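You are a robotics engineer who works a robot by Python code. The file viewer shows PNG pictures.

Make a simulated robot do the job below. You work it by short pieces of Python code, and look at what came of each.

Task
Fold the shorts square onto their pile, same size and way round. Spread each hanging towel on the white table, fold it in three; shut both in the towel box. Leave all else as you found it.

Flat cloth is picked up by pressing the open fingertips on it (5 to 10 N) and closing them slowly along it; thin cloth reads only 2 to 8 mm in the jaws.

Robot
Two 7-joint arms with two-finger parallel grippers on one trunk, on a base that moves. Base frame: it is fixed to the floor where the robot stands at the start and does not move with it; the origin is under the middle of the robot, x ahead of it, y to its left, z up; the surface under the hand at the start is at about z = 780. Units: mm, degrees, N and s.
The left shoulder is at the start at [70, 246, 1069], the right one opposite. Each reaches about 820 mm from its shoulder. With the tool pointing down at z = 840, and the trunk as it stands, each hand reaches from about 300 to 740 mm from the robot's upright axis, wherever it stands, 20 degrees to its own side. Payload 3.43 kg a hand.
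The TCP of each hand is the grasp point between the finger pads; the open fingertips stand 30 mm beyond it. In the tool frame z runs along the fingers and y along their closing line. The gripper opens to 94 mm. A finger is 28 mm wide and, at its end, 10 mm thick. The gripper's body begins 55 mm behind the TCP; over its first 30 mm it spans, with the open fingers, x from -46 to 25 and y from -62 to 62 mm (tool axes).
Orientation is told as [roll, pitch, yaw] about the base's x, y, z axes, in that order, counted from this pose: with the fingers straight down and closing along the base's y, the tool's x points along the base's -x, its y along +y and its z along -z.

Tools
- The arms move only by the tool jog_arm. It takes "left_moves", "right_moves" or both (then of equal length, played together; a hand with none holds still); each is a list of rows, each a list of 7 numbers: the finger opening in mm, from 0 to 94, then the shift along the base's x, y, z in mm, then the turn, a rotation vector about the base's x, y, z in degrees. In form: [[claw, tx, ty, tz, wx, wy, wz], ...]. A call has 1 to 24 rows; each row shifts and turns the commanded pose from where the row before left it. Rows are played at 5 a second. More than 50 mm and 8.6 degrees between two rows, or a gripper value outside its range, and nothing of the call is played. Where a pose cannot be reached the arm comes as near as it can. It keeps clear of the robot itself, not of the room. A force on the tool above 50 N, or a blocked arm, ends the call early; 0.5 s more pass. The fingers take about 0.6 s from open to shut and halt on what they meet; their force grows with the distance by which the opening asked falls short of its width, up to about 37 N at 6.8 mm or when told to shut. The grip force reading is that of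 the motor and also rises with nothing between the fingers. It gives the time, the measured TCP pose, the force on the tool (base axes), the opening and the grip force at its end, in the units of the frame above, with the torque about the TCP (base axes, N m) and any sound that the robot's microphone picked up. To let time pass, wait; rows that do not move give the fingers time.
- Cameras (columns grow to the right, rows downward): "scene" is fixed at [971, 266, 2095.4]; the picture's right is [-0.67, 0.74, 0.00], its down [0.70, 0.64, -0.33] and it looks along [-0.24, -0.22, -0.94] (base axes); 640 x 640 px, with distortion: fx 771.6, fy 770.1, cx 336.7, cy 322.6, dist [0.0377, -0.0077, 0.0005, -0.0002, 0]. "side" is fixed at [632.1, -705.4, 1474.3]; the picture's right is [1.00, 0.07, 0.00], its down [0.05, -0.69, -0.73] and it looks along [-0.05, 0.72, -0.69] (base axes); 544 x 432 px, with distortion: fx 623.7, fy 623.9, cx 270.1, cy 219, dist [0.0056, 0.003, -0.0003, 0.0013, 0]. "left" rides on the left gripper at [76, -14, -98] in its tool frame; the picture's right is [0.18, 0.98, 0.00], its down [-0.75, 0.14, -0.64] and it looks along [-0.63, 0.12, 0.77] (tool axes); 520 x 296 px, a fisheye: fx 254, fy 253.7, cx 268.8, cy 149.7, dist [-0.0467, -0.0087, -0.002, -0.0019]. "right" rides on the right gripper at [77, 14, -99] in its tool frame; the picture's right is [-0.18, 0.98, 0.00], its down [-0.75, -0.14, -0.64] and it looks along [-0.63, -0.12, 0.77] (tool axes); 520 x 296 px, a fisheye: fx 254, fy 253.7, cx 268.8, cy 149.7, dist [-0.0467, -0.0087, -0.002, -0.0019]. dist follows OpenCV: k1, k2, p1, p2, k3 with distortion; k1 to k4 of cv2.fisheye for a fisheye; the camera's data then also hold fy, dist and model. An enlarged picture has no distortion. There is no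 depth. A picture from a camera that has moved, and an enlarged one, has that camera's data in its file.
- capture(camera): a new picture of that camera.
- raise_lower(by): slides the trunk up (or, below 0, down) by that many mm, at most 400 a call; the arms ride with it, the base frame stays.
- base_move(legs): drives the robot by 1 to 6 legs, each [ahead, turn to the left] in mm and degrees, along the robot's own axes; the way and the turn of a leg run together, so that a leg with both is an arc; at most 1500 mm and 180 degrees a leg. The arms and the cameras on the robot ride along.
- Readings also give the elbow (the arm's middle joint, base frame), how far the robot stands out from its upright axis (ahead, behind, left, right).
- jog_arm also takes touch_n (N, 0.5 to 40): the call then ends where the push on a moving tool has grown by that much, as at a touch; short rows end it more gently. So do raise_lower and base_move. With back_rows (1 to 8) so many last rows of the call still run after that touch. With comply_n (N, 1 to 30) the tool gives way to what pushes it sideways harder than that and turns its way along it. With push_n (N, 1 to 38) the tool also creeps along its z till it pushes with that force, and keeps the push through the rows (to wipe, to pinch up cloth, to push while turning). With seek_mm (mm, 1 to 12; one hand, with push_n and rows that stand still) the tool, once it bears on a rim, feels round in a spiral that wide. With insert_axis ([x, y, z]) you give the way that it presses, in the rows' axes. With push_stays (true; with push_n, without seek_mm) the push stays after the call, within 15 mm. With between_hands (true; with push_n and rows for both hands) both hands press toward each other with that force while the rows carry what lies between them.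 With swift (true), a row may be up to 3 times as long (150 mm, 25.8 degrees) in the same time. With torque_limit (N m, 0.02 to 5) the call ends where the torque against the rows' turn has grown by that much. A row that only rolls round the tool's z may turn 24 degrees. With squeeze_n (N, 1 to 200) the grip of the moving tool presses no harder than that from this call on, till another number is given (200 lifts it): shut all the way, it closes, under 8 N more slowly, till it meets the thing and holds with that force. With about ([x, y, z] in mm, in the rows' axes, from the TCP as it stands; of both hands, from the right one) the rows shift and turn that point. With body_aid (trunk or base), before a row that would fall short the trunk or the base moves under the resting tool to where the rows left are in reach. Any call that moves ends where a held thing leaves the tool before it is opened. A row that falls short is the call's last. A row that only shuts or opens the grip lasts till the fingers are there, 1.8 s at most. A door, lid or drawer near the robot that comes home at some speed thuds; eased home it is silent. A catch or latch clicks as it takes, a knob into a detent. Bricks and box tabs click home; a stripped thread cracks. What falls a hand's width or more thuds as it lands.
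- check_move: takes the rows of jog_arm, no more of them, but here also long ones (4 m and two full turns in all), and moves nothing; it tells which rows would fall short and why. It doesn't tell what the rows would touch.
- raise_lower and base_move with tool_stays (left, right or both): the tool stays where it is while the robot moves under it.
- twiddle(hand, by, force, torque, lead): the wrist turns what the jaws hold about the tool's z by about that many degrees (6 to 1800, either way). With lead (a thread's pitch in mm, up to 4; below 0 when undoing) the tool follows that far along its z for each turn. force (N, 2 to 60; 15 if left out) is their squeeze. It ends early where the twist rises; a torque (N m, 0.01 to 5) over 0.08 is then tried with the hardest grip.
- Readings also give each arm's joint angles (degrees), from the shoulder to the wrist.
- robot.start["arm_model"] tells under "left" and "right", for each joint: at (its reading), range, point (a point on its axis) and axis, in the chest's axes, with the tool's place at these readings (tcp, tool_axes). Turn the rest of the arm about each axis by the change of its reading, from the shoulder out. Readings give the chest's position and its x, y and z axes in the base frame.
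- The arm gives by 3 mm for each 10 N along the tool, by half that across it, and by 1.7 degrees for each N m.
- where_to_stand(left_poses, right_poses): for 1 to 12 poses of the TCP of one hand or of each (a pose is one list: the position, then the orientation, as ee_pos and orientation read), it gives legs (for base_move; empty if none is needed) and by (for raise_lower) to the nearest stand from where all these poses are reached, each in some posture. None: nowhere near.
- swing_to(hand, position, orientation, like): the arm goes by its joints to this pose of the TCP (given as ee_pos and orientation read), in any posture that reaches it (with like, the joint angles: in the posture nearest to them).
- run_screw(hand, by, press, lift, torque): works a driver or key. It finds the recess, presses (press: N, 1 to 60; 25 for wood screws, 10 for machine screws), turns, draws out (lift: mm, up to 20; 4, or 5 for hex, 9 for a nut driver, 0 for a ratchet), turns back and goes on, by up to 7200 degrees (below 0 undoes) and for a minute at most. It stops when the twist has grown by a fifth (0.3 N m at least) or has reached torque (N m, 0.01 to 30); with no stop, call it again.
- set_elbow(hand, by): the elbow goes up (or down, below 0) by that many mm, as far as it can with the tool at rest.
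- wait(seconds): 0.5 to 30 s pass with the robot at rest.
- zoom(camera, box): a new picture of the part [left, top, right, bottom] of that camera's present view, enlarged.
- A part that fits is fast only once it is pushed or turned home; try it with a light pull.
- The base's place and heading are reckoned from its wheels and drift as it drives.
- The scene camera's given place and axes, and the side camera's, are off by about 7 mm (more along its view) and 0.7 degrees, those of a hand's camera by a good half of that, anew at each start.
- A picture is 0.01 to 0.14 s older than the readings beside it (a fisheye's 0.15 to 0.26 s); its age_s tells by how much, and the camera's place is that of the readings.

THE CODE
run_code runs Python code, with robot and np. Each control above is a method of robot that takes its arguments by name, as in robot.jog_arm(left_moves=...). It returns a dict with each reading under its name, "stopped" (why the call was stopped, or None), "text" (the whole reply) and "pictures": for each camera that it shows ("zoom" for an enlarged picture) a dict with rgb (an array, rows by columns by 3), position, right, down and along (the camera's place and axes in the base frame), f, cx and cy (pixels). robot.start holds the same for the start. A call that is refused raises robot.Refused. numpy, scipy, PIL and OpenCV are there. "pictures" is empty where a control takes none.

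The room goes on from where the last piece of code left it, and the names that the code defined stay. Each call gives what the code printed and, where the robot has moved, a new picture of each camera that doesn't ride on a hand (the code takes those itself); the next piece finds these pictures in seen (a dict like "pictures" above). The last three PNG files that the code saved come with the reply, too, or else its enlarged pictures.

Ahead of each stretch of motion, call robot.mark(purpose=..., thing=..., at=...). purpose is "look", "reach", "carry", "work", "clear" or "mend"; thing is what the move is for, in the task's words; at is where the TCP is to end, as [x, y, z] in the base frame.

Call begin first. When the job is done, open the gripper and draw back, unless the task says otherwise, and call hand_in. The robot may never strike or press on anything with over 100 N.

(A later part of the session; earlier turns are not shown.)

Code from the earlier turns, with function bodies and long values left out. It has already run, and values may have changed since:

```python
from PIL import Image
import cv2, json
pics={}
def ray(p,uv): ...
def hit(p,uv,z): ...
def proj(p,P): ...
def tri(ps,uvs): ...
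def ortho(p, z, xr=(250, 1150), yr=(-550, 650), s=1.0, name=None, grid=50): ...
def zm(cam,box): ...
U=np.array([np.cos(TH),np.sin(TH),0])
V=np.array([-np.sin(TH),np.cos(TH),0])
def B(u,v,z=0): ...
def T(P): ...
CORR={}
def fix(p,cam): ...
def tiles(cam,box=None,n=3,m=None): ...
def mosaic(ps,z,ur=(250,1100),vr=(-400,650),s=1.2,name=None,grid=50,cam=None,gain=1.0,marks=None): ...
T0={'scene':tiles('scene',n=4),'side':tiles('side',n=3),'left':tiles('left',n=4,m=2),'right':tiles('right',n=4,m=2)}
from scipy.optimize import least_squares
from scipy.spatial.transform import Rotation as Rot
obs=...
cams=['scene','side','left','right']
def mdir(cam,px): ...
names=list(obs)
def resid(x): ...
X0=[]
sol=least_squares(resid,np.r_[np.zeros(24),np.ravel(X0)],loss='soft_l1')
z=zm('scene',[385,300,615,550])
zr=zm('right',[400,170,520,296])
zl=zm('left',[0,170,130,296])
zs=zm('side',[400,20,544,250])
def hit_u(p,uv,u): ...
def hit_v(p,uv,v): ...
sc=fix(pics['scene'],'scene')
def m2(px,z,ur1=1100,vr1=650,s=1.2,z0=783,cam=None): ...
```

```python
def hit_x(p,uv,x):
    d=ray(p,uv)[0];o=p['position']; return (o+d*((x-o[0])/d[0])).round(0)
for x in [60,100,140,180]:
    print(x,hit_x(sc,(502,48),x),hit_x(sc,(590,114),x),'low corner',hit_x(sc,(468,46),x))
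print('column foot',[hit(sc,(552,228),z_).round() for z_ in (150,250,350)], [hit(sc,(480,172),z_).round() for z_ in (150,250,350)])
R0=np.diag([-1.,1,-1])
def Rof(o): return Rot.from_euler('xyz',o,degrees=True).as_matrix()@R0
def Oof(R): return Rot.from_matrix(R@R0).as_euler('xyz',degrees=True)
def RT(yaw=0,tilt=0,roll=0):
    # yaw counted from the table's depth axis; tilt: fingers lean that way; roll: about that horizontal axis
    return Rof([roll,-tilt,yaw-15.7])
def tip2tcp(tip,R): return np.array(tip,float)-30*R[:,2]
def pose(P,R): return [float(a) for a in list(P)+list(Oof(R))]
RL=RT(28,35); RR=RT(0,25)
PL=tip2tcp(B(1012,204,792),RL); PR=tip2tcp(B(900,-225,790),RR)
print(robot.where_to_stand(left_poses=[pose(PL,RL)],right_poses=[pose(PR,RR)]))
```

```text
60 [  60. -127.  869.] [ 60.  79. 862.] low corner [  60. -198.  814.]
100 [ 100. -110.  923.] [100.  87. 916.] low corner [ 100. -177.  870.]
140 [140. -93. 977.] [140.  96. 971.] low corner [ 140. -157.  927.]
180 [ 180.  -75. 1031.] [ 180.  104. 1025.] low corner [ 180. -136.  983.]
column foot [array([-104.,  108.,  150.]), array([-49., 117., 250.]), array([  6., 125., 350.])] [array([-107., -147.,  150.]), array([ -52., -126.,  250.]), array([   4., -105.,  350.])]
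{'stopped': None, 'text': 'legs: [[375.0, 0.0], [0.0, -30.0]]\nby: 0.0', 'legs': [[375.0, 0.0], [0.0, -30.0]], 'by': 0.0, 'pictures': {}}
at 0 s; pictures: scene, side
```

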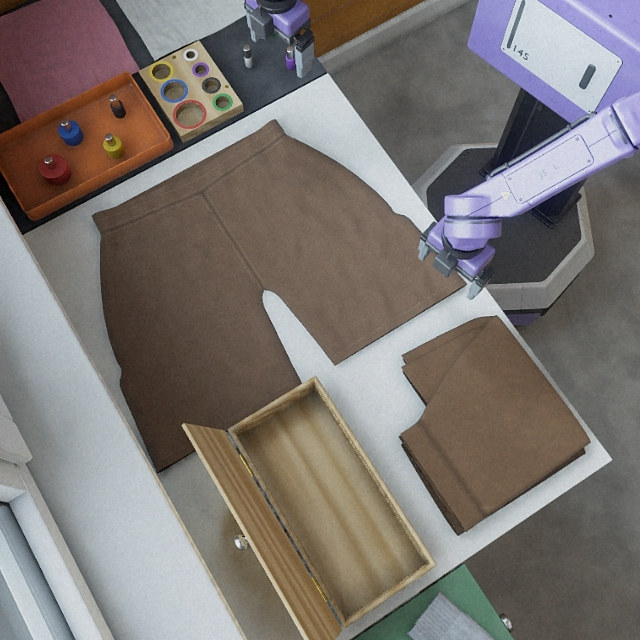

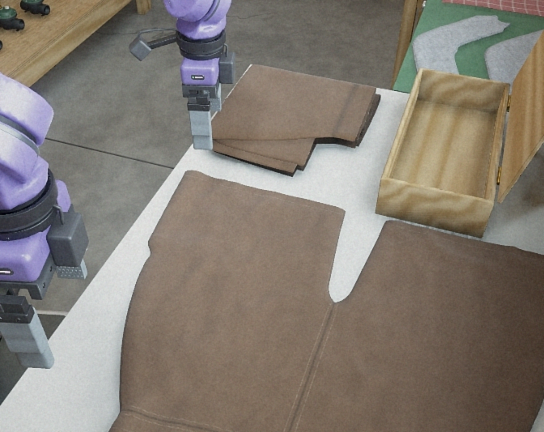

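```python
AM=robot.start['arm_model']
def fk(h,q,full=False):
    m=AM[h]; R=np.eye(3);t=np.zeros(3);pts=[];axs=[]
    for a,p,q0,qi in zip(m['axis'],m['point'],m['at'],q):
        a=np.array(a)/np.linalg.norm(a);p=np.array(p)
        pts.append(R@p+t);axs.append(R@a)
        Ri=Rot.from_rotvec(a*np.radians(qi-q0)).as_matrix()
        t=R@(p-Ri@p)+t;R=R@Ri
    P=R@np.array(m['tcp'])+t;Rt=R@np.array(m['tool_axes']).T
    return (P,Rt,np.array(pts),np.array(axs)) if full else (P,Rt)
def chest(st): # st=(u,v,heading rel. table,z)
    return B(st[0],st[1],st[3]),Rot.from_euler('z',st[2]-15.7,degrees=True).as_matrix()
def ik(h,P,R,st,q0,it=60):
    c,Rc=chest(st);Pd=Rc.T@(P-c);Rd=Rc.T@R;q=np.array(q0,float);rg=np.array(AM[h]['range'])
    for i in range(it):
        p,r,pts,ax=fk(h,q,True)
        e=np.r_[(Pd-p)/200,Rot.from_matrix(Rd@r.T).as_rotvec()]
        if np.linalg.norm(e)<5e-4: break
        J=np.vstack([np.cross(ax,p-pts).T/200,ax.T]); act=np.ones(7)
        for k in range(3):
            Ja=J*act; dq=np.degrees(Ja.T@np.linalg.solve(Ja@Ja.T+2e-3*np.eye(6),e))
            bad=((q<=rg[:,0]+2)&(dq<0))|((q>=rg[:,1]-2)&(dq>0))
            if not (bad&(act>0)).any(): break
            act[bad]=0
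        dq*=min(1,12/np.abs(dq).max()); q=np.clip(q+dq,rg[:,0]+2,rg[:,1]-2)
    p,r,pts,ax=fk(h,q,True)
    return q,round(float(np.linalg.norm(Pd-p)),1),round(float(np.degrees(Rot.from_matrix(Rd@r.T).magnitude())),1),T(c+Rc@pts[3]).round(),T(c+Rc@pts[5]).round()
S=robot.start
print(fk('left',S['left_joint angles'])[0],fk('right',S['right_joint angles'])[0])
for st in [(200,5,-12,1069),(240,5,-12,1069),(250,30,0,1069),(280,30,0,1069)]:
    print(st)
    for h,P,R in [('left',PL,RL),('right',PR,RR)]:
        r=ik(h,P,R,st,S[h+'_joint angles']); print('  ',h,r[0].round(),r[1:])
for st in [(0,30,0,1069),(-40,30,0,1069),(0,60,-12,1069),(0,60,-12,1150),(-40,30,0,1150)]:
  for tl in (35,50,70):
    print(st,tl)
    for h,tip,R in [('left',B(405,204,800),RT(0,tl)),('right',B(515,-225,800),RT(0,45))]:
        r=ik(h,tip2tcp(tip,R),R,st,S[h+'_joint angles']); print('  ',h,r[0].round(),r[1:])
```

```text
[ 484.71443505   94.68706388 -142.22032774] [ 408.81141273 -355.86087605  -46.05075328]
(200, 5, -12, 1069)
   left [105.  -3. -14.  47.  -7. -38.  64.] (0.0, 0.0, array([ 599.,  166., 1118.]), array([901., 145., 972.]))
   right [108. -21. -10.  47.  33. -42.   4.] (0.1, 0.0, array([ 500., -211., 1125.]), array([ 807., -225.,  989.]))
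(240, 5, -12, 1069)
   left [114.  -8. -16.  66.  -9. -27.  64.] (0.0, 0.0, array([ 622.,  145., 1160.]), array([901., 145., 972.]))
   right [118. -21.  -4.  66.  31. -32.  -2.] (0.0, 0.0, array([ 526., -204., 1171.]), array([ 807., -225.,  989.]))
(250, 30, 0, 1069)
   left [104. -18. -10.  43.  -7. -43.  70.] (0.0, 0.0, array([ 596.,  193., 1106.]), array([901., 145., 972.]))
   right [127. -10. -11.  87.  47. -22. -27.] (0.0, 0.0, array([ 566., -171., 1217.]), array([ 807., -225.,  989.]))
(280, 30, 0, 1069)
   left [112. -21.  -9.  58. -10. -34.  71.] (0.0, 0.0, array([ 613.,  177., 1143.]), array([901., 145., 972.]))
   right [131.  -8.  -8.  96.  48. -17. -32.] (0.0, 0.0, array([ 585., -178., 1237.]), array([ 807., -225.,  989.]))
(0, 30, 0, 1069) 35
   left [155. -20.  16. 142.   7.  25.   7.] (17.8, 3.2, array([ 209.,  168., 1301.]), array([302., 193., 979.]))
   right [140.  32.   9. 132.   7.  45. -58.] (0.0, 0.0, array([ 251., -367., 1240.]), array([ 359., -225.,  956.]))
(0, 30, 0, 1069) 50
   left [141. -20.  20. 142.  14.  63. -15.] (35.1, 4.3, array([ 262.,  167., 1259.]), array([264., 177., 923.]))
   right [140.  32.   9. 132.   7.  45. -58.] (0.0, 0.0, array([ 251., -367., 1240.]), array([ 359., -225.,  956.]))
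(0, 30, 0, 1069) 70
   left [118. -21.  15. 142. -14. 120. -33.] (13.6, 2.6, array([ 319.,  165., 1171.]), array([203., 196., 857.]))
   right [140.  32.   9. 132.   7.  45. -58.] (0.0, 0.0, array([ 251., -367., 1240.]), array([ 359., -225.,  956.]))
(-40, 30, 0, 1069) 35
   left [154. -21.  12. 140.  -4.  26.  15.] (0.0, 0.0, array([ 174.,  167., 1297.]), array([279., 204., 980.]))
   right [137.  29.  11. 124.  11.  39. -57.] (0.0, 0.0, array([ 226., -351., 1237.]), array([ 359., -225.,  956.]))
(-40, 30, 0, 1069) 50
   left [144. -20.  15. 142.   3.  57.  -6.] (8.5, 0.8, array([ 210.,  168., 1271.]), array([244., 199., 938.]))
   right [137.  29.  11. 124.  11.  39. -57.] (0.0, 0.0, array([ 226., -351., 1237.]), array([ 359., -225.,  956.]))
(-40, 30, 0, 1069) 70
   left [126. -21.  13. 141. -10. 104. -24.] (0.0, 0.0, array([ 264.,  166., 1202.]), array([198., 204., 875.]))
   right [137.  29.  11. 124.  11.  39. -57.] (0.0, 0.0, array([ 226., -351., 1237.]), array([ 359., -225.,  956.]))
(0, 60, -12, 1069) 35
   left [154. -21.  15. 142.  36.  19.  -7.] (42.8, 8.9, array([ 238.,  149., 1297.]), array([331., 163., 975.]))
   right [132.  25.  20. 121.  13.  36. -61.] (0.0, 0.0, array([ 206., -350., 1227.]), array([ 359., -225.,  956.]))
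(0, 60, -12, 1069) 50
   left [133. -20.  23. 142.  28.  76. -21.] (52.2, 9.8, array([ 308.,  136., 1232.]), array([261., 145., 899.]))
   right [132.  25.  20. 121.  13.  36. -61.] (0.0, 0.0, array([ 206., -350., 1227.]), array([ 359., -225.,  956.]))
(0, 60, -12, 1069) 70
   left [110. -21.  16. 142.  -7. 133. -34.] (23.1, 5.4, array([ 352.,  123., 1133.]), array([201., 187., 840.]))
   right [132.  25.  20. 121.  13.  36. -61.] (0.0, 0.0, array([ 206., -350., 1227.]), array([ 359., -225.,  956.]))
(0, 60, -12, 1150) 35
   left [130. -19.   9. 142.   7.  53.   2.] (13.8, 1.5, array([ 321.,  141., 1302.]), array([289., 195., 972.]))
   right [115.  26.  23. 113.  -0.  43. -59.] (0.0, 0.0, array([ 240., -361., 1238.]), array([ 359., -225.,  956.]))
(0, 60, -12, 1150) 50
   left [116. -21.  11. 142.   3.  89. -11.] (8.0, 1.1, array([ 346.,  129., 1243.]), array([238., 199., 933.]))
   right [115.  26.  23. 113.  -0.  43. -59.] (0.0, 0.0, array([ 240., -361., 1238.]), array([ 359., -225.,  956.]))
(0, 60, -12, 1150) 70
   left [ 98. -21.   8. 135. -13. 131. -31.] (0.0, 0.0, array([ 362.,  125., 1158.]), array([198., 204., 875.]))
   right [115.  26.  23. 113.  -0.  43. -59.] (0.0, 0.0, array([ 240., -361., 1238.]), array([ 359., -225.,  956.]))
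(-40, 30, 0, 1150) 35
   left [133. -21.   9. 132.  -1.  41.   3.] (0.0, 0.0, array([ 246.,  169., 1313.]), array([279., 204., 980.]))
   right [119.  31.  16. 116.  -1.  47. -55.] (0.0, 0.0, array([ 263., -360., 1248.]), array([ 359., -225.,  956.]))
(-40, 30, 0, 1150) 50
   left [123. -21.   9. 134.  -3.  72. -11.] (0.0, 0.0, array([ 270.,  168., 1274.]), array([236., 204., 941.]))
   right [119.  31.  16. 116.  -1.  47. -55.] (0.0, 0.0, array([ 263., -360., 1248.]), array([ 359., -225.,  956.]))
(-40, 30, 0, 1150) 70
   left [106. -21.   7. 128. -16. 112. -29.] (0.0, 0.0, array([ 297.,  169., 1194.]), array([198., 204., 875.]))
   right [119.  31.  16. 116.  -1.  47. -55.] (0.0, 0.0, array([ 263., -360., 1248.]), array([ 359., -225.,  956.]))
at 0 s; pictures: none, as the robot has not moved
```

```python
ST=dict(robot.start)
def upd(r,show=True):
    ST.update({k:v for k,v in r.items() if k not in ('pictures',)})
    if show: status(r)
    return r
def cur(h): return np.array(ST[h+'_ee_pos'],float),Rof(ST[h+'_orientation'])
def tipof(h):
    P,R=cur(h); return T(P+30*R[:,2])
def stand():
    x,y,hd=ST['robot x, y, heading']; c=ST['chest position']; t=T([c[0],c[1],0]); ax=ST['chest axes'][0]
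    return (round(t[0],1),round(t[1],1),round(np.degrees(np.arctan2(ax[1],ax[0]))+15.7,1),c[2])
def status(r=None):
    if r is not None and r.get('stopped'): print('STOPPED:',r['stopped'])
    for h in ('left','right'):
        o=np.array(ST[h+'_orientation'])+[0,0,15.7]
        print(h[0],'tip',tipof(h).round(1),'o',o.round(1),'w',ST[h+'_width'],'g',ST[h+'_grasp_force'],'F',T(ST[h+'_ft_force']).round(1),'q',np.round(ST[h+'_joint angles']).astype(int))
    print('stand',stand(),'t',ST['clock'],[ (k,v) for k,v in (r or {}).items() if 'sound' in k or 'heard' in k])
WID={'left':94.,'right':94.}
def mkrows(L=None,R=None,step=45,rstep=8,nmin=1,start=None):
    W={h:w for h,w in (('left',L),('right',R)) if w}
    out={h:[] for h in W}; c={h:(start[h] if start else cur(h))+(WID[h],) for h in W}
    for i in range(len(next(iter(W.values())))):
        n=nmin;seg={}
        for h in W:
            P,Rm,w=W[h][i]; P=c[h][0] if P is None else np.array(P,float); Rm=c[h][1] if Rm is None else Rm; w=c[h][2] if w is None else w
            d=P-c[h][0]; rv=np.degrees(Rot.from_matrix(Rm@c[h][1].T).as_rotvec())
            n=max(n,int(np.ceil(np.linalg.norm(d)/step-1e-6)),int(np.ceil(np.linalg.norm(rv)/rstep-1e-6))); seg[h]=(d,rv,c[h][2],w); c[h]=(P,Rm,w)
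        for h in W:
            d,rv,w0,w1=seg[h]
            for k in range(n): out[h].append([float(w0+(w1-w0)*(k+1)/n)]+[float(a) for a in d/n]+[float(a) for a in rv/n])
    return out
def play(rows,show=True,**kw):
    n=len(next(iter(rows.values()))); nc=int(np.ceil(n/24)); per=int(np.ceil(n/nc))
    for i in range(0,n,per):
        r=robot.jog_arm(**{h+'_moves':v[i:i+per] for h,v in rows.items()},**kw); upd(r,False)
        for h,v in rows.items(): WID[h]=v[i:i+per][-1][0]
        if r['stopped']: break
    if show: status(r)
    return r
def check(rows):
    n=len(next(iter(rows.values())))
    if n>24:
        # merge pairs of rows
        k=int(np.ceil(n/24)); rr={}
        for h,v in rows.items():
            rr[h]=[]
            for i in range(0,n,k):
                g=v[i:i+k]; Rm=Rot.identity()
                for a in g: Rm=Rot.from_rotvec(np.radians(a[4:]))*Rm
                rr[h].append([g[-1][0]]+[float(x) for x in np.sum([a[1:4] for a in g],0)]+[float(x) for x in np.degrees(Rm.as_rotvec())])
        rows=rr
    t=robot.check_move(**{h+'_moves':v for h,v in rows.items()})['text']; print(n,'rows:',t); return t
def go(L=None,R=None,step=45,rstep=8,nmin=1,show=True,**kw): return play(mkrows(L,R,step,rstep,nmin),show,**kw)
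def wp(u,v,z,R,w=None): return (tip2tcp(B(u,v,z),R),R,w)
def mark(p,t,P): robot.mark(purpose=p,thing=t,at=[float(a) for a in P])
mark('reach','shorts',PL)
r=upd(robot.base_move(legs=[[250,-20]])); print(r['text'])
```

```text
l tip [742.9  85.3 895.8] o [-0.1  0.1 -4.1] w 94.0 g 0.0 F [-0.  -0.2  0.1] q [149  -1  24 101   2 -60  46]
r tip [ 634.5 -358.6  991.2] o [ 0.   0.  -4.2] w 94.0 g 0.0 F [-0.  -0.2 -0.2] q [170 -14 -27 116  40 -73 -14]
stand (np.float64(252.8), np.float64(26.2), np.float64(-4.2), 1068.6) t 2.2 []
clock: 2.2
left_ee_pos: [738.3, -118.9, 925.8]
left_orientation: [-0.1, 0.1, -19.8]
left_ft_force: [-0.1, -0.2, 0.1]
left_torque: [0.01, 0.0, -0.01]
left_width: 94.0
left_grasp_force: 0.0
left_joint angles: [149.4, -1.0, 23.8, 101.0, 1.9, -59.8, 46.3]
left_elbow: [554.1, 91.0, 1304.0]
right_ee_pos: [513.8, -516.9, 1021.2]
right_orientation: [0.0, 0.0, -19.9]
right_ft_force: [-0.1, -0.2, -0.2]
right_torque: [0.03, 0.0, 0.01]
right_width: 94.0
right_grasp_force: 0.0
right_joint angles: [169.5, -13.7, -26.7, 115.8, 39.5, -73.1, -13.8]
right_elbow: [323.0, -272.0, 1344.0]
trunk travel left (down, up): [-649.0, 191.0]
robot x, y, heading: [250.5, -46.4, -20.0]
stands out: [550.0, 270.0, 310.0, 420.0]
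chest position: [250.5, -43.2, 1068.6]
chest axes: [[0.9404, -0.3402, -0.0013], [0.3402, 0.9404, 0.0004], [0.0011, -0.0008, 1.0]]
at 2 s; pictures: scene, side
```

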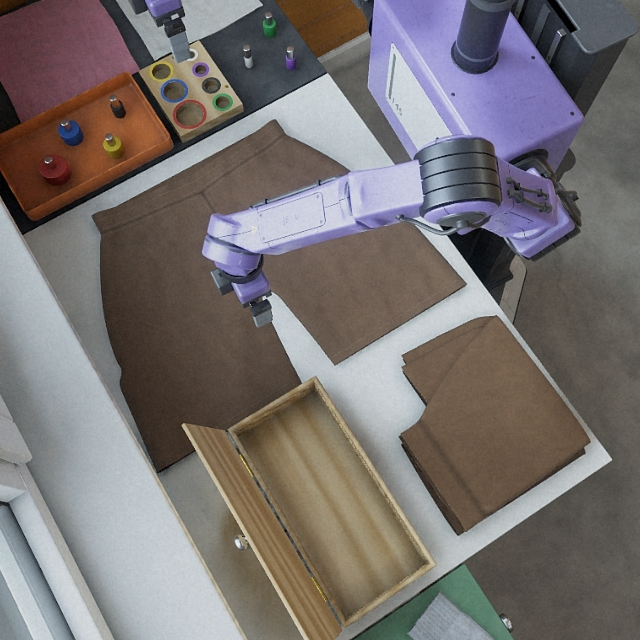

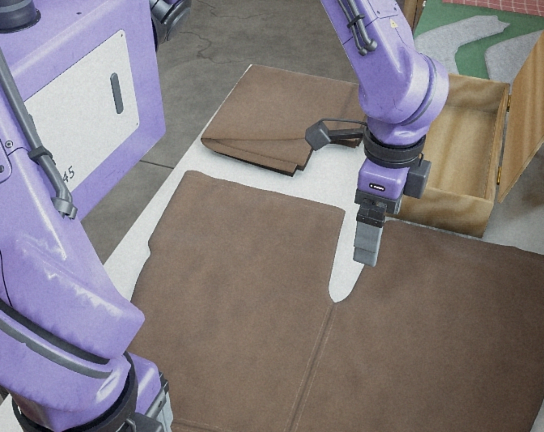

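```python
RL=RT(28,35); RR=RT(0,20)
rows=mkrows(L=[wp(900,130,880,RT(14,25),70),wp(985,186,828,RL,50)],R=[wp(790,-270,900,RT(0,12),70),wp(884,-226,828,RR,50)])
check(rows)
mark('reach','shorts',tip2tcp(B(985,186,828),RL))
play(rows)
def snap(cam,name=None,k=2):
    p=robot.capture(camera=cam)['pictures'][cam]
    if name: Image.fromarray(p['rgb']).resize((p['rgb'].shape[1]*k,p['rgb'].shape[0]*k),Image.LANCZOS).save(name)
    return p
pl=snap('left','l.png'); pr=snap('right','r.png')
a=mosaic(pl,785,ur=(800,1080),vr=(20,300),s=2); b=mosaic(pr,785,ur=(700,980),vr=(-370,-90),s=2)
Image.fromarray(np.hstack([a,b])).save('m.png')
```

```text
8 rows: every row is in reach
l tip [984.1 186.8 828.2] o [  0.  -35.   28.1] w 50.0 g 0.0 F [-0.9  1.4  1.6] q [120 -15  -3  67 -19 -36  77]
r tip [ 882.5 -225.2  828. ] o [  0.1 -19.8   0. ] w 50.0 g 0.0 F [ 0.2 -1.1  1. ] q [131 -13  -8  84  36 -35 -10]
stand (np.float64(252.0), np.float64(26.6), np.float64(-4.2), 1068.7) t 4.7 []
at 5 s; pictures: scene, side, l.png, r.png, m.png
```

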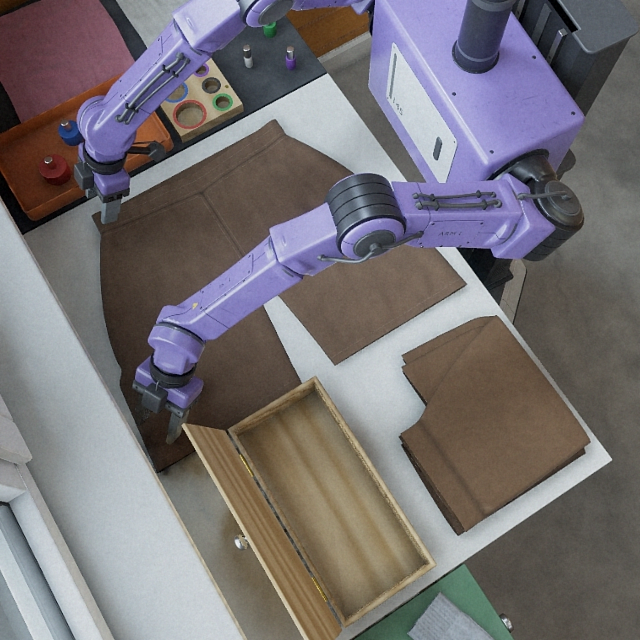

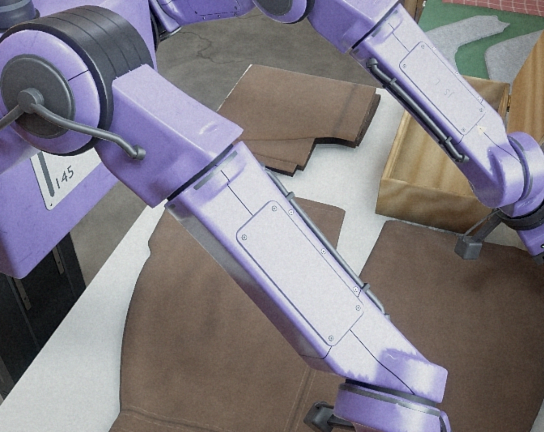

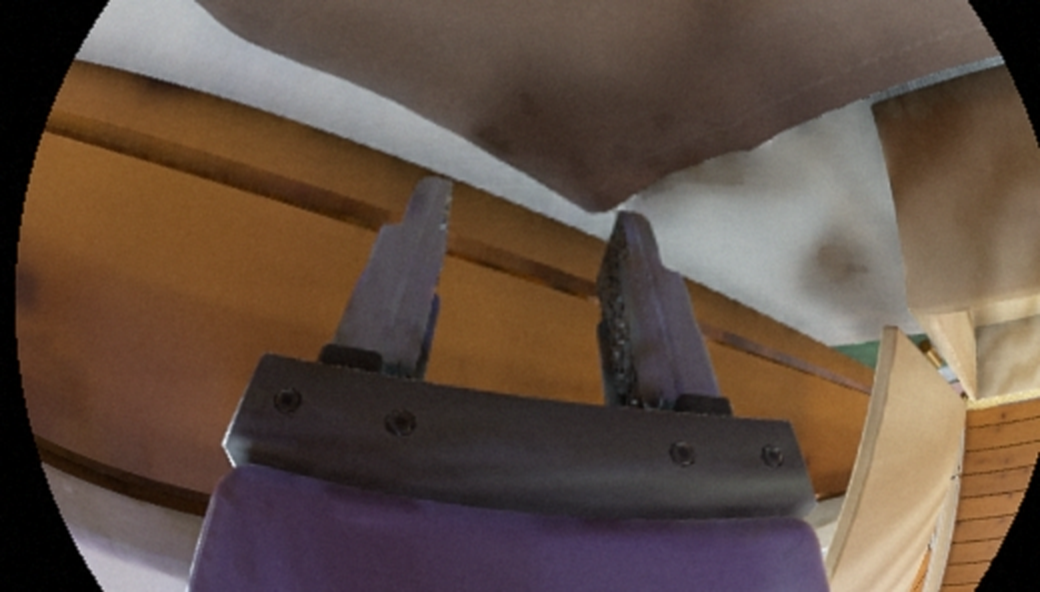

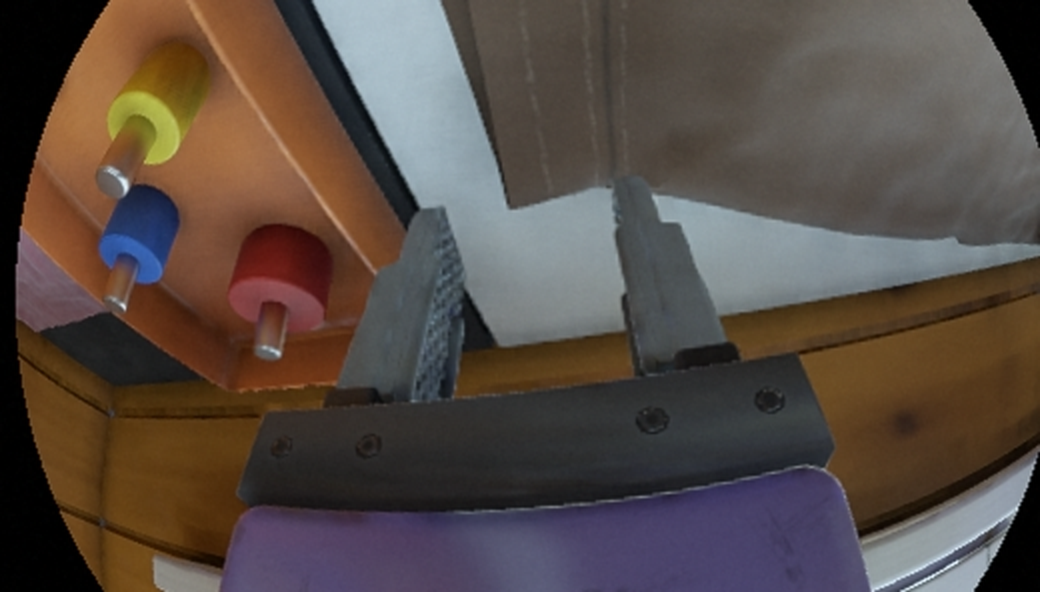

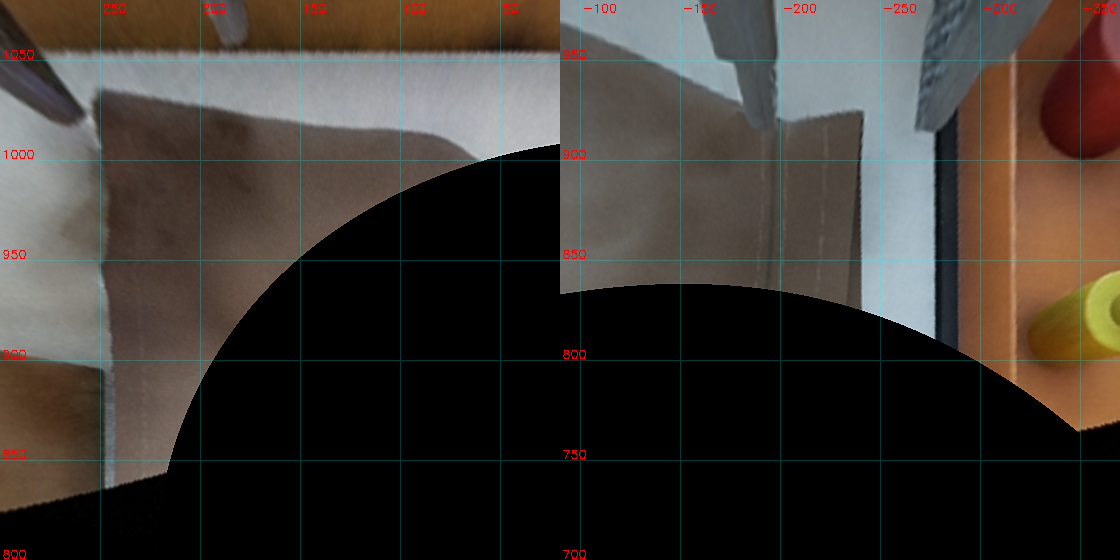

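```python
OFF=np.zeros(3)  # scene frame = odometry frame + OFF
def finger_pts(h):
    P,R=cur(h); w=ST[h+'_width']/2; out=[]
    for s in (1,-1):
        out.append([P+R@np.array([x,s*y,30.]) for x,y in [(14,w),(14,w+10),(-14,w+10),(-14,w)]])
    return np.array(out)
def overlay(h,cam='scene',half=30,k=1):
    P,R=cur(h); p0=fix(pics[cam],cam); c=proj(p0,P+OFF)
    W,H=(640,640) if cam=='scene' else (544,432)
    x0=int(np.clip(c[0]-half,0,W-2*half));y0=int(np.clip(c[1]-half,0,H-2*half))
    z=fix(zm(cam,[x0,y0,x0+2*half,y0+2*half]),cam); im=np.clip(z['rgb']*1.4,0,255).astype(np.uint8).copy()
    for f in finger_pts(h): cv2.polylines(im,[proj(z,f+OFF).round().astype(np.int32)],True,(0,255,0),1)
    return im,z
a,za=overlay('left',half=45);b,zb=overlay('right',half=45)
Image.fromarray(np.hstack([a,b])).save('m.png')
print(za['f'])
```

```text
5491.0
at 5 s; pictures: m.png
```

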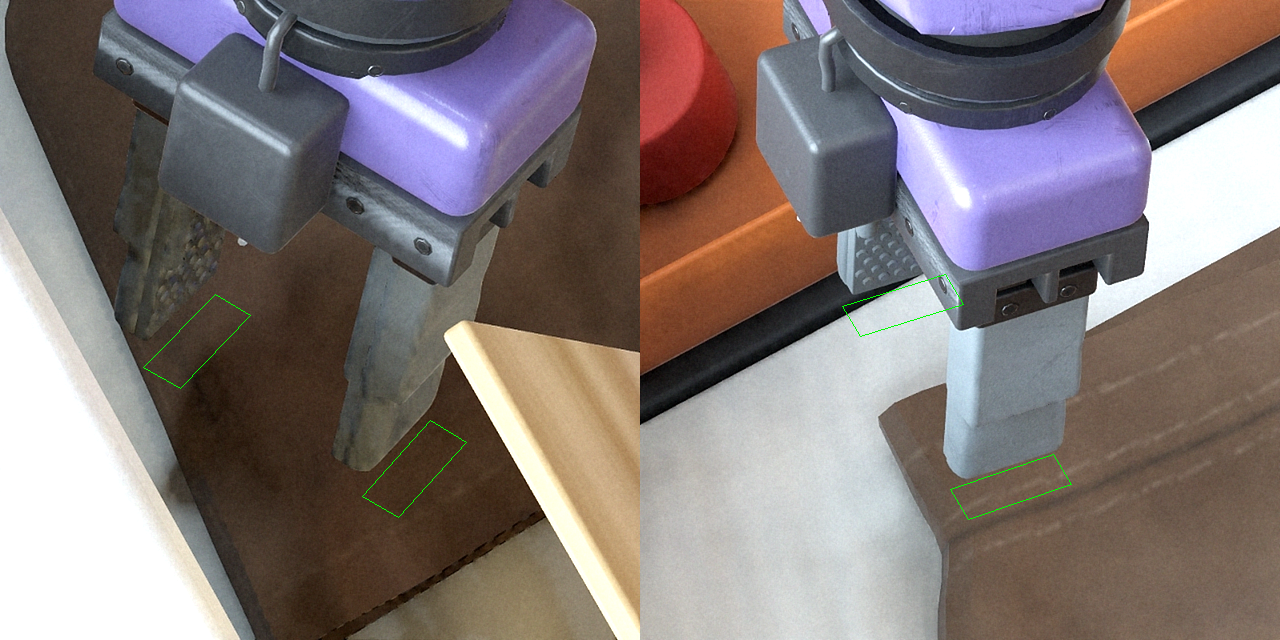

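```python
OFF=B(-3,-9,0)
mark('reach','shorts',tip2tcp(B(1010,214,791),RL))
go(L=[wp(1002,210,803,RL,50)],R=[wp(903,-210,801,RR,50)],step=20)
still=lambda w,n:[[float(w),0,0,0,0,0,0] for _ in range(n)]
r=play({'left':still(50,8),'right':still(50,8)},push_n=7)
print(r['text'][:600])
pl=snap('left','l.png'); pr=snap('right','r.png')
```

```text
l tip [1001.6  210.   804.1] o [ -0.1 -35.1  28.2] w 50.0 g 0.1 F [-1.2  1.1  1.4] q [114 -12  -5  60 -20 -35  75]
r tip [ 902.8 -210.5  801.5] o [ -0.2 -20.2   0.1] w 50.0 g 0.0 F [-0.1 -1.6  1.1] q [124 -15  -8  77  36 -35  -7]
stand (np.float64(251.3), np.float64(26.5), np.float64(-4.2), 1068.8) t 5.7 []
l tip [1005.7  211.6  797.8] o [  0.  -35.1  28.1] w 50.0 g 0.1 F [-1.   1.4  2. ] q [112 -12  -5  59 -20 -35  75]
r tip [ 906.5 -210.8  792.5] o [ -0.2 -20.3   0.1] w 50.0 g 0.1 F [ 0.2 -1.   0.9] q [123 -15  -9  75  36 -34  -6]
stand (np.float64(251.7), np.float64(26.6), np.float64(-4.2), 1068.7) t 7.9 []
clock: 7.9
left_ee_pos: [1008.6, -72.1, 822.3]
left_orientation: [0.0, -35.1, 12.4]
left_ft_force: [-0.6, 1.6, 2.0]
left_mean force: [-0.35, 1.55, 1.73]
left_torque: [-0.31, 0.06, -0.19]
left_width: 50.0
left_grasp_force: 0.1
left_joint angles: [112.5, -11.7, -4.9, 58.6, -20.0, -35.3, 74.6]
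left_elbow: [637.0, 19.0, 1150.0]
right_ee_pos: [805.7, -445.3, 820.6]
right_orientation: [-0.2, -20.3, -15.6]
right_ft_force: [-0.1, -1.0, 0.9]
right_mean force: [-0.25, -1.15, 1.03]
right_torque: [0.11, 0.04, 0.05]
right_width: 50.0
right_grasp_force: 0.1
right_joint angles: [122.6, -14.7, -8.7, 75.1, 35.
at 8 s; pictures: scene, side, l.png, r.png
```

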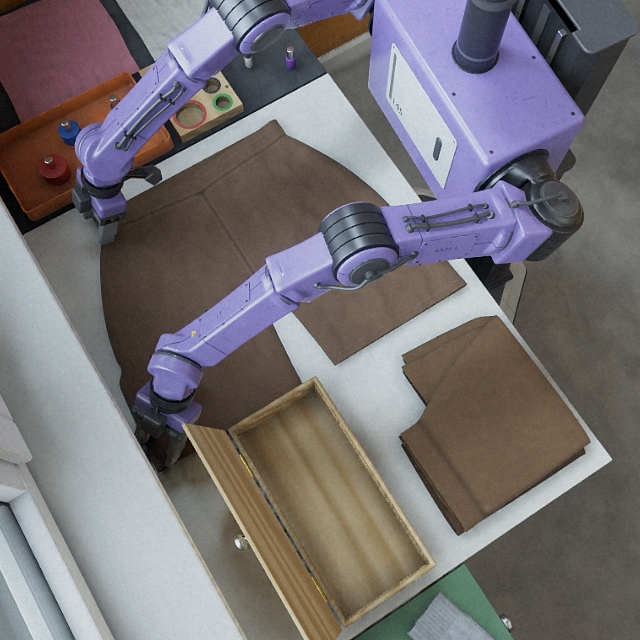

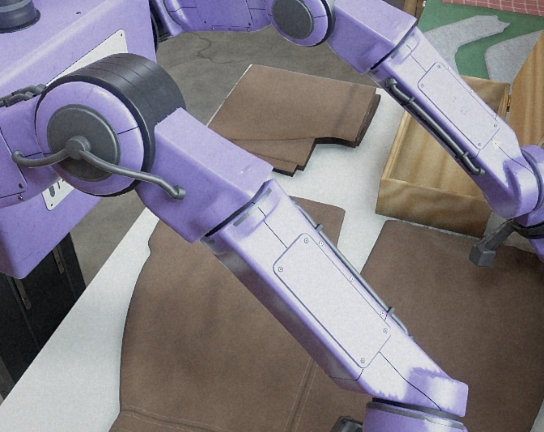

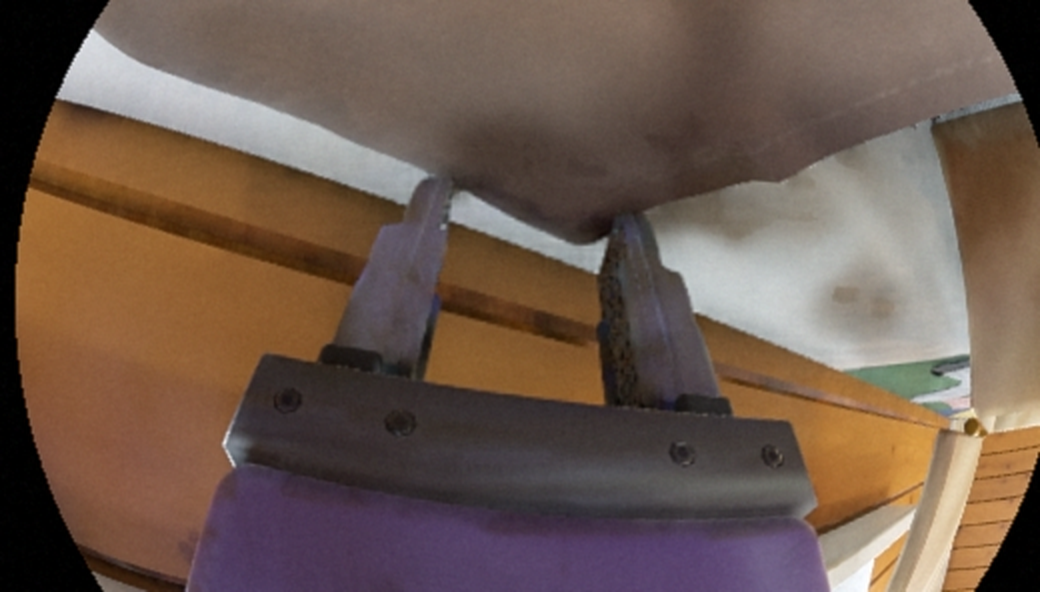

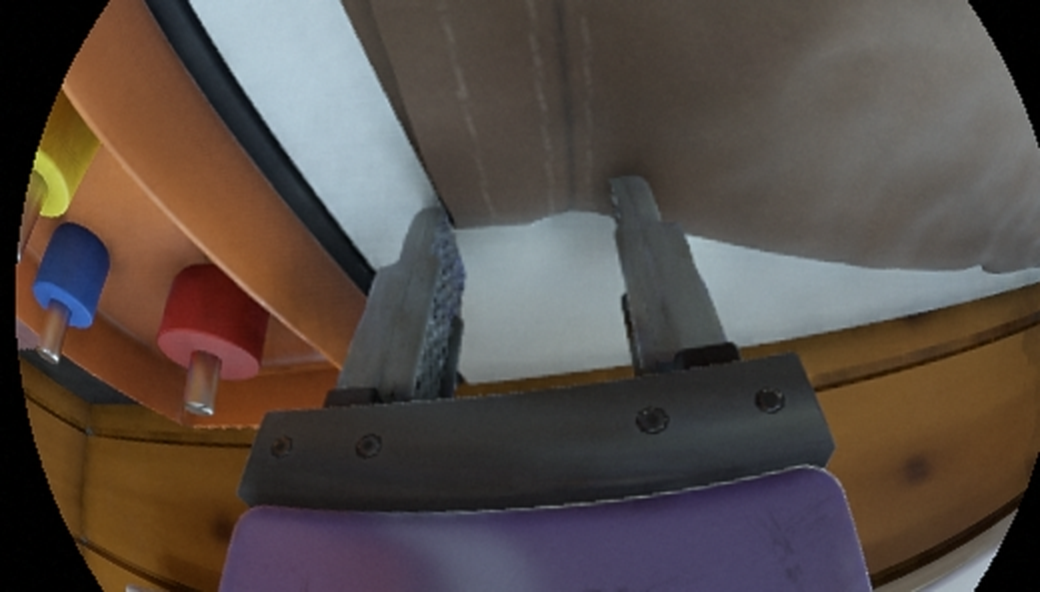

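```python
print(r['text'][600:])
a=zm('left',[190,60,350,150]); b=zm('right',[190,60,350,150])
Image.fromarray(np.vstack([np.clip(a['rgb']*1.5,0,255).astype(np.uint8),np.clip(b['rgb']*1.4,0,255).astype(np.uint8)])).resize((1040,(a['rgb'].shape[0]+b['rgb'].shape[0])*2),Image.LANCZOS).save('z.png')
a,za=overlay('left',half=45);b,zb=overlay('right',half=45)
Image.fromarray(np.hstack([a,b])).save('m.png')
```

```text
7, -34.3, -6.5]
right_elbow: [493.0, -319.0, 1196.0]
left joints allow a turn about the tool's z of: [270.0, -100.0]
right joints allow a turn about the tool's z of: [50.0, -230.0]
trunk travel left (down, up): [-649.0, 191.0]
robot x, y, heading: [250.6, -46.4, -20.0]
stands out: [770.0, 270.0, 310.0, 310.0]
chest position: [249.5, -42.5, 1068.7]
chest axes: [[0.9403, -0.3403, -0.0002], [0.3403, 0.9403, 0.0001], [0.0002, -0.0001, 1.0]]
at 8 s; pictures: m.png
```

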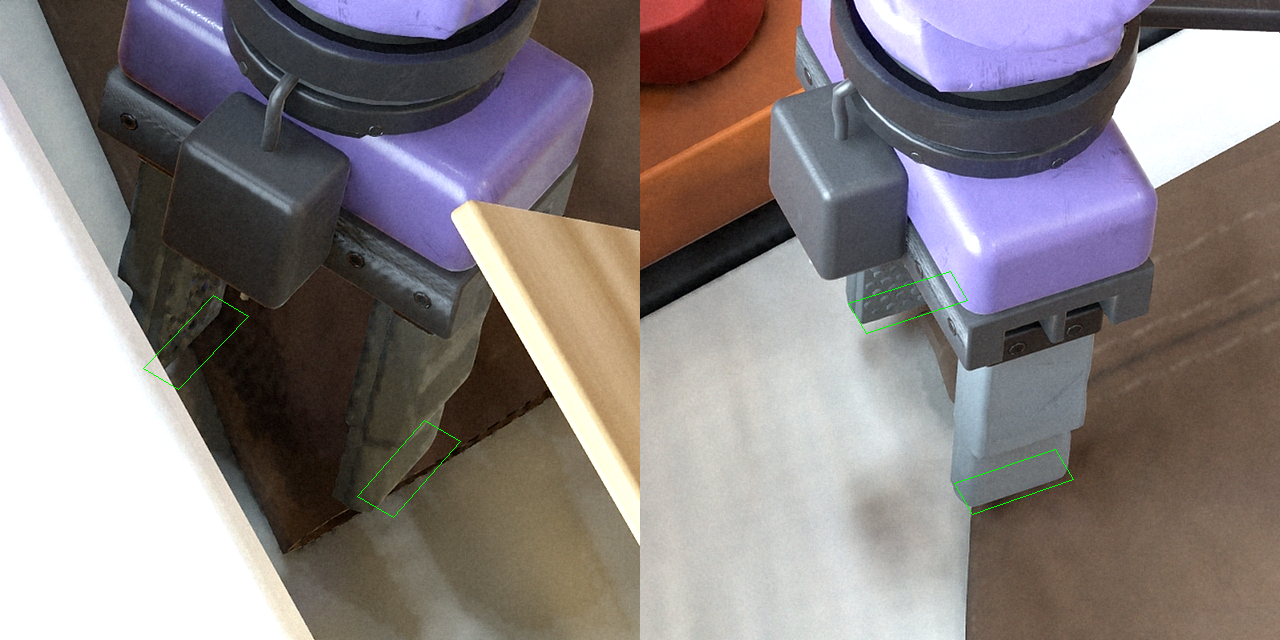

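View /workdir/runs/start0/z.png

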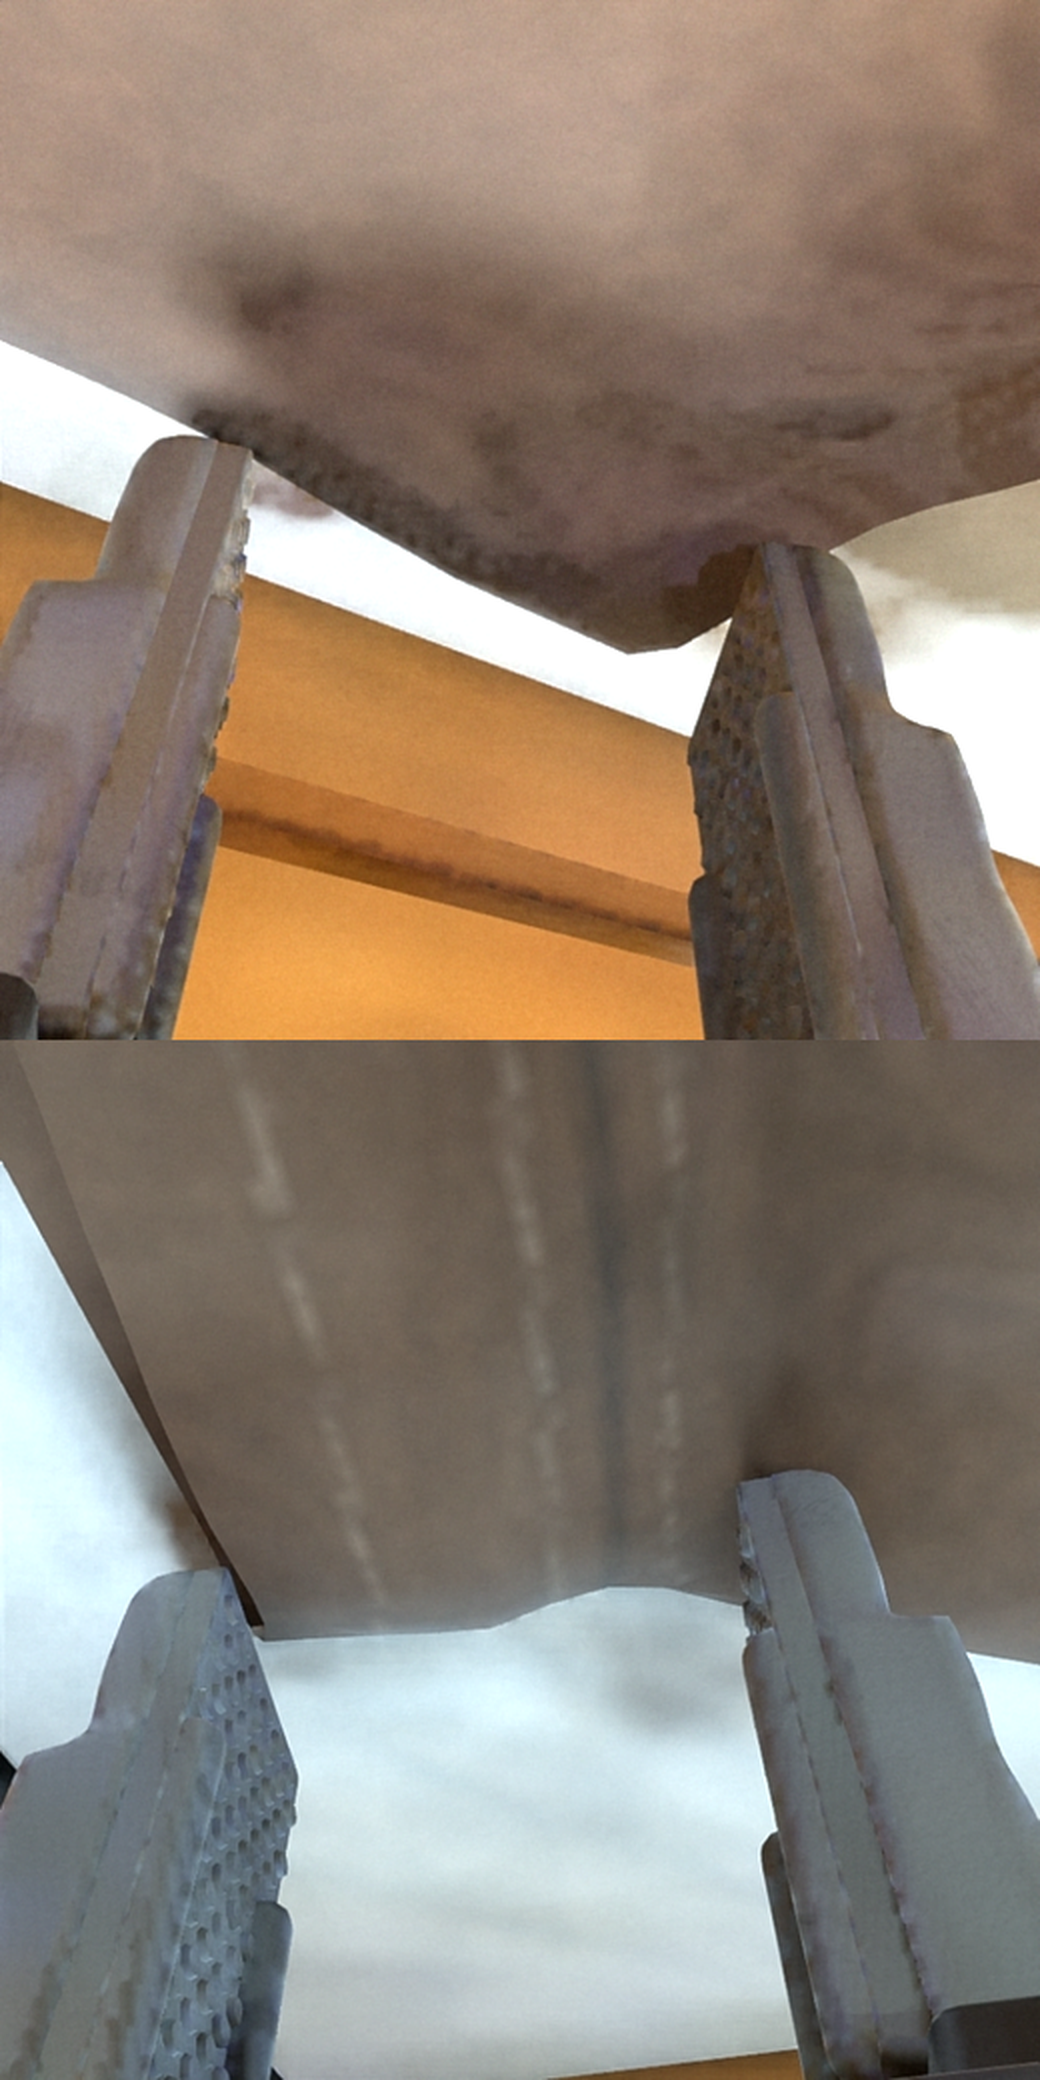

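```python
r=go(L=[wp(1000,208,794,RL,50),wp(1000,208,772,RL,50)],R=[wp(903,-207,790,RR,50),wp(903,-207,768,RR,50)],step=4,touch_n=4)
print(r['text'][:200])
```

```text
STOPPED: stopped in row 5 (right hand): the force on the tool changed by as much as was asked; the commanded pose now lies on the row's line, as far along as the tool got
l tip [999.5 208.6 790.7] o [  0.  -35.1  27.6] w 50.0 g 0.0 F [0.  1.8 3. ] q [113 -13  -6  61 -20 -33  75]
r tip [ 902.9 -206.3  787.7] o [  0.2 -19.9   0. ] w 50.0 g 0.1 F [ 0.7 -1.4  2.1] q [123 -13  -6  76  32 -33  -4]
stand (np.float64(251.3), np.float64(26.7), np.float64(-4.2), 1067.8) t 9.4 []
clock: 9.4
left_ee_pos: [1001.8, -73.2, 815.2]
left_orientation: [0.0, -35.1, 11.9]
left_ft_force: [0.5, 1.7, 3.0]
left_torque: [-0.28, 0.08, -0.19]
left_width: 50.0
left_grasp_force: 0.0
left_joint a
at 9 s; pictures: scene, side
```

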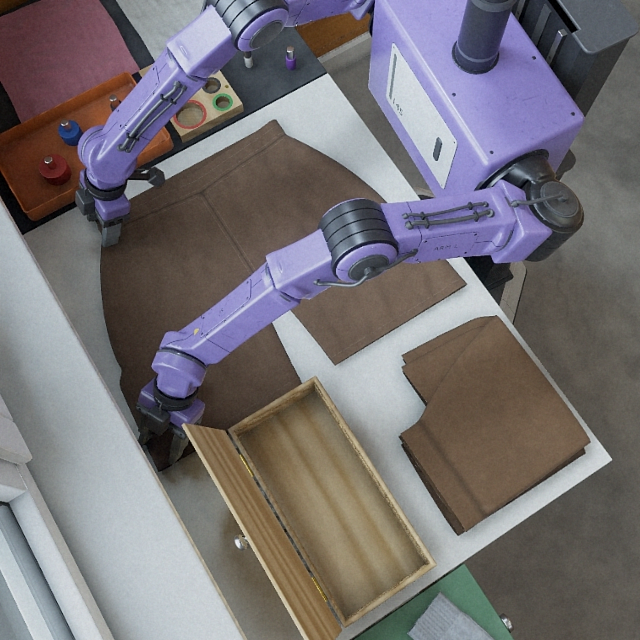

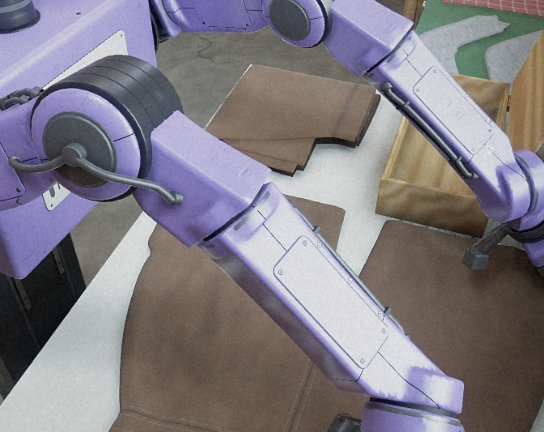

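```python
def pinch_rows(w0,shift,n=8,pre=3,post=2):
    d=np.array(shift,float)/n
    return still(w0,pre)+[[float(w0*(1-(k+1)/n))]+[float(a) for a in d]+[0,0,0] for k in range(n)]+still(0,post)
mark('work','shorts',cur('left')[0])
yl=cur('left')[1][:,1]; yr=cur('right')[1][:,1]
r=play({'left':pinch_rows(50,-yl*16),'right':pinch_rows(50,yr*18)},push_n=7)
pl=snap('left','l.png'); pr=snap('right','r.png')
```

```text
l tip [1008.2  195.9  790.1] o [  0.  -35.5  27.6] w 0.0 g 23.0 F [-1.9  3.2  8.3] q [110 -13  -5  55 -19 -36  76]
r tip [ 902.8 -189.   787.3] o [ -0.1 -20.   -0.1] w 4.6 g 36.9 F [-0.8 -3.4  7.5] q [122 -16  -6  75  32 -34  -2]
stand (np.float64(249.6), np.float64(26.7), np.float64(-4.2), 1067.9) t 12.4 []
at 12 s; pictures: scene, side, l.png, r.png
```

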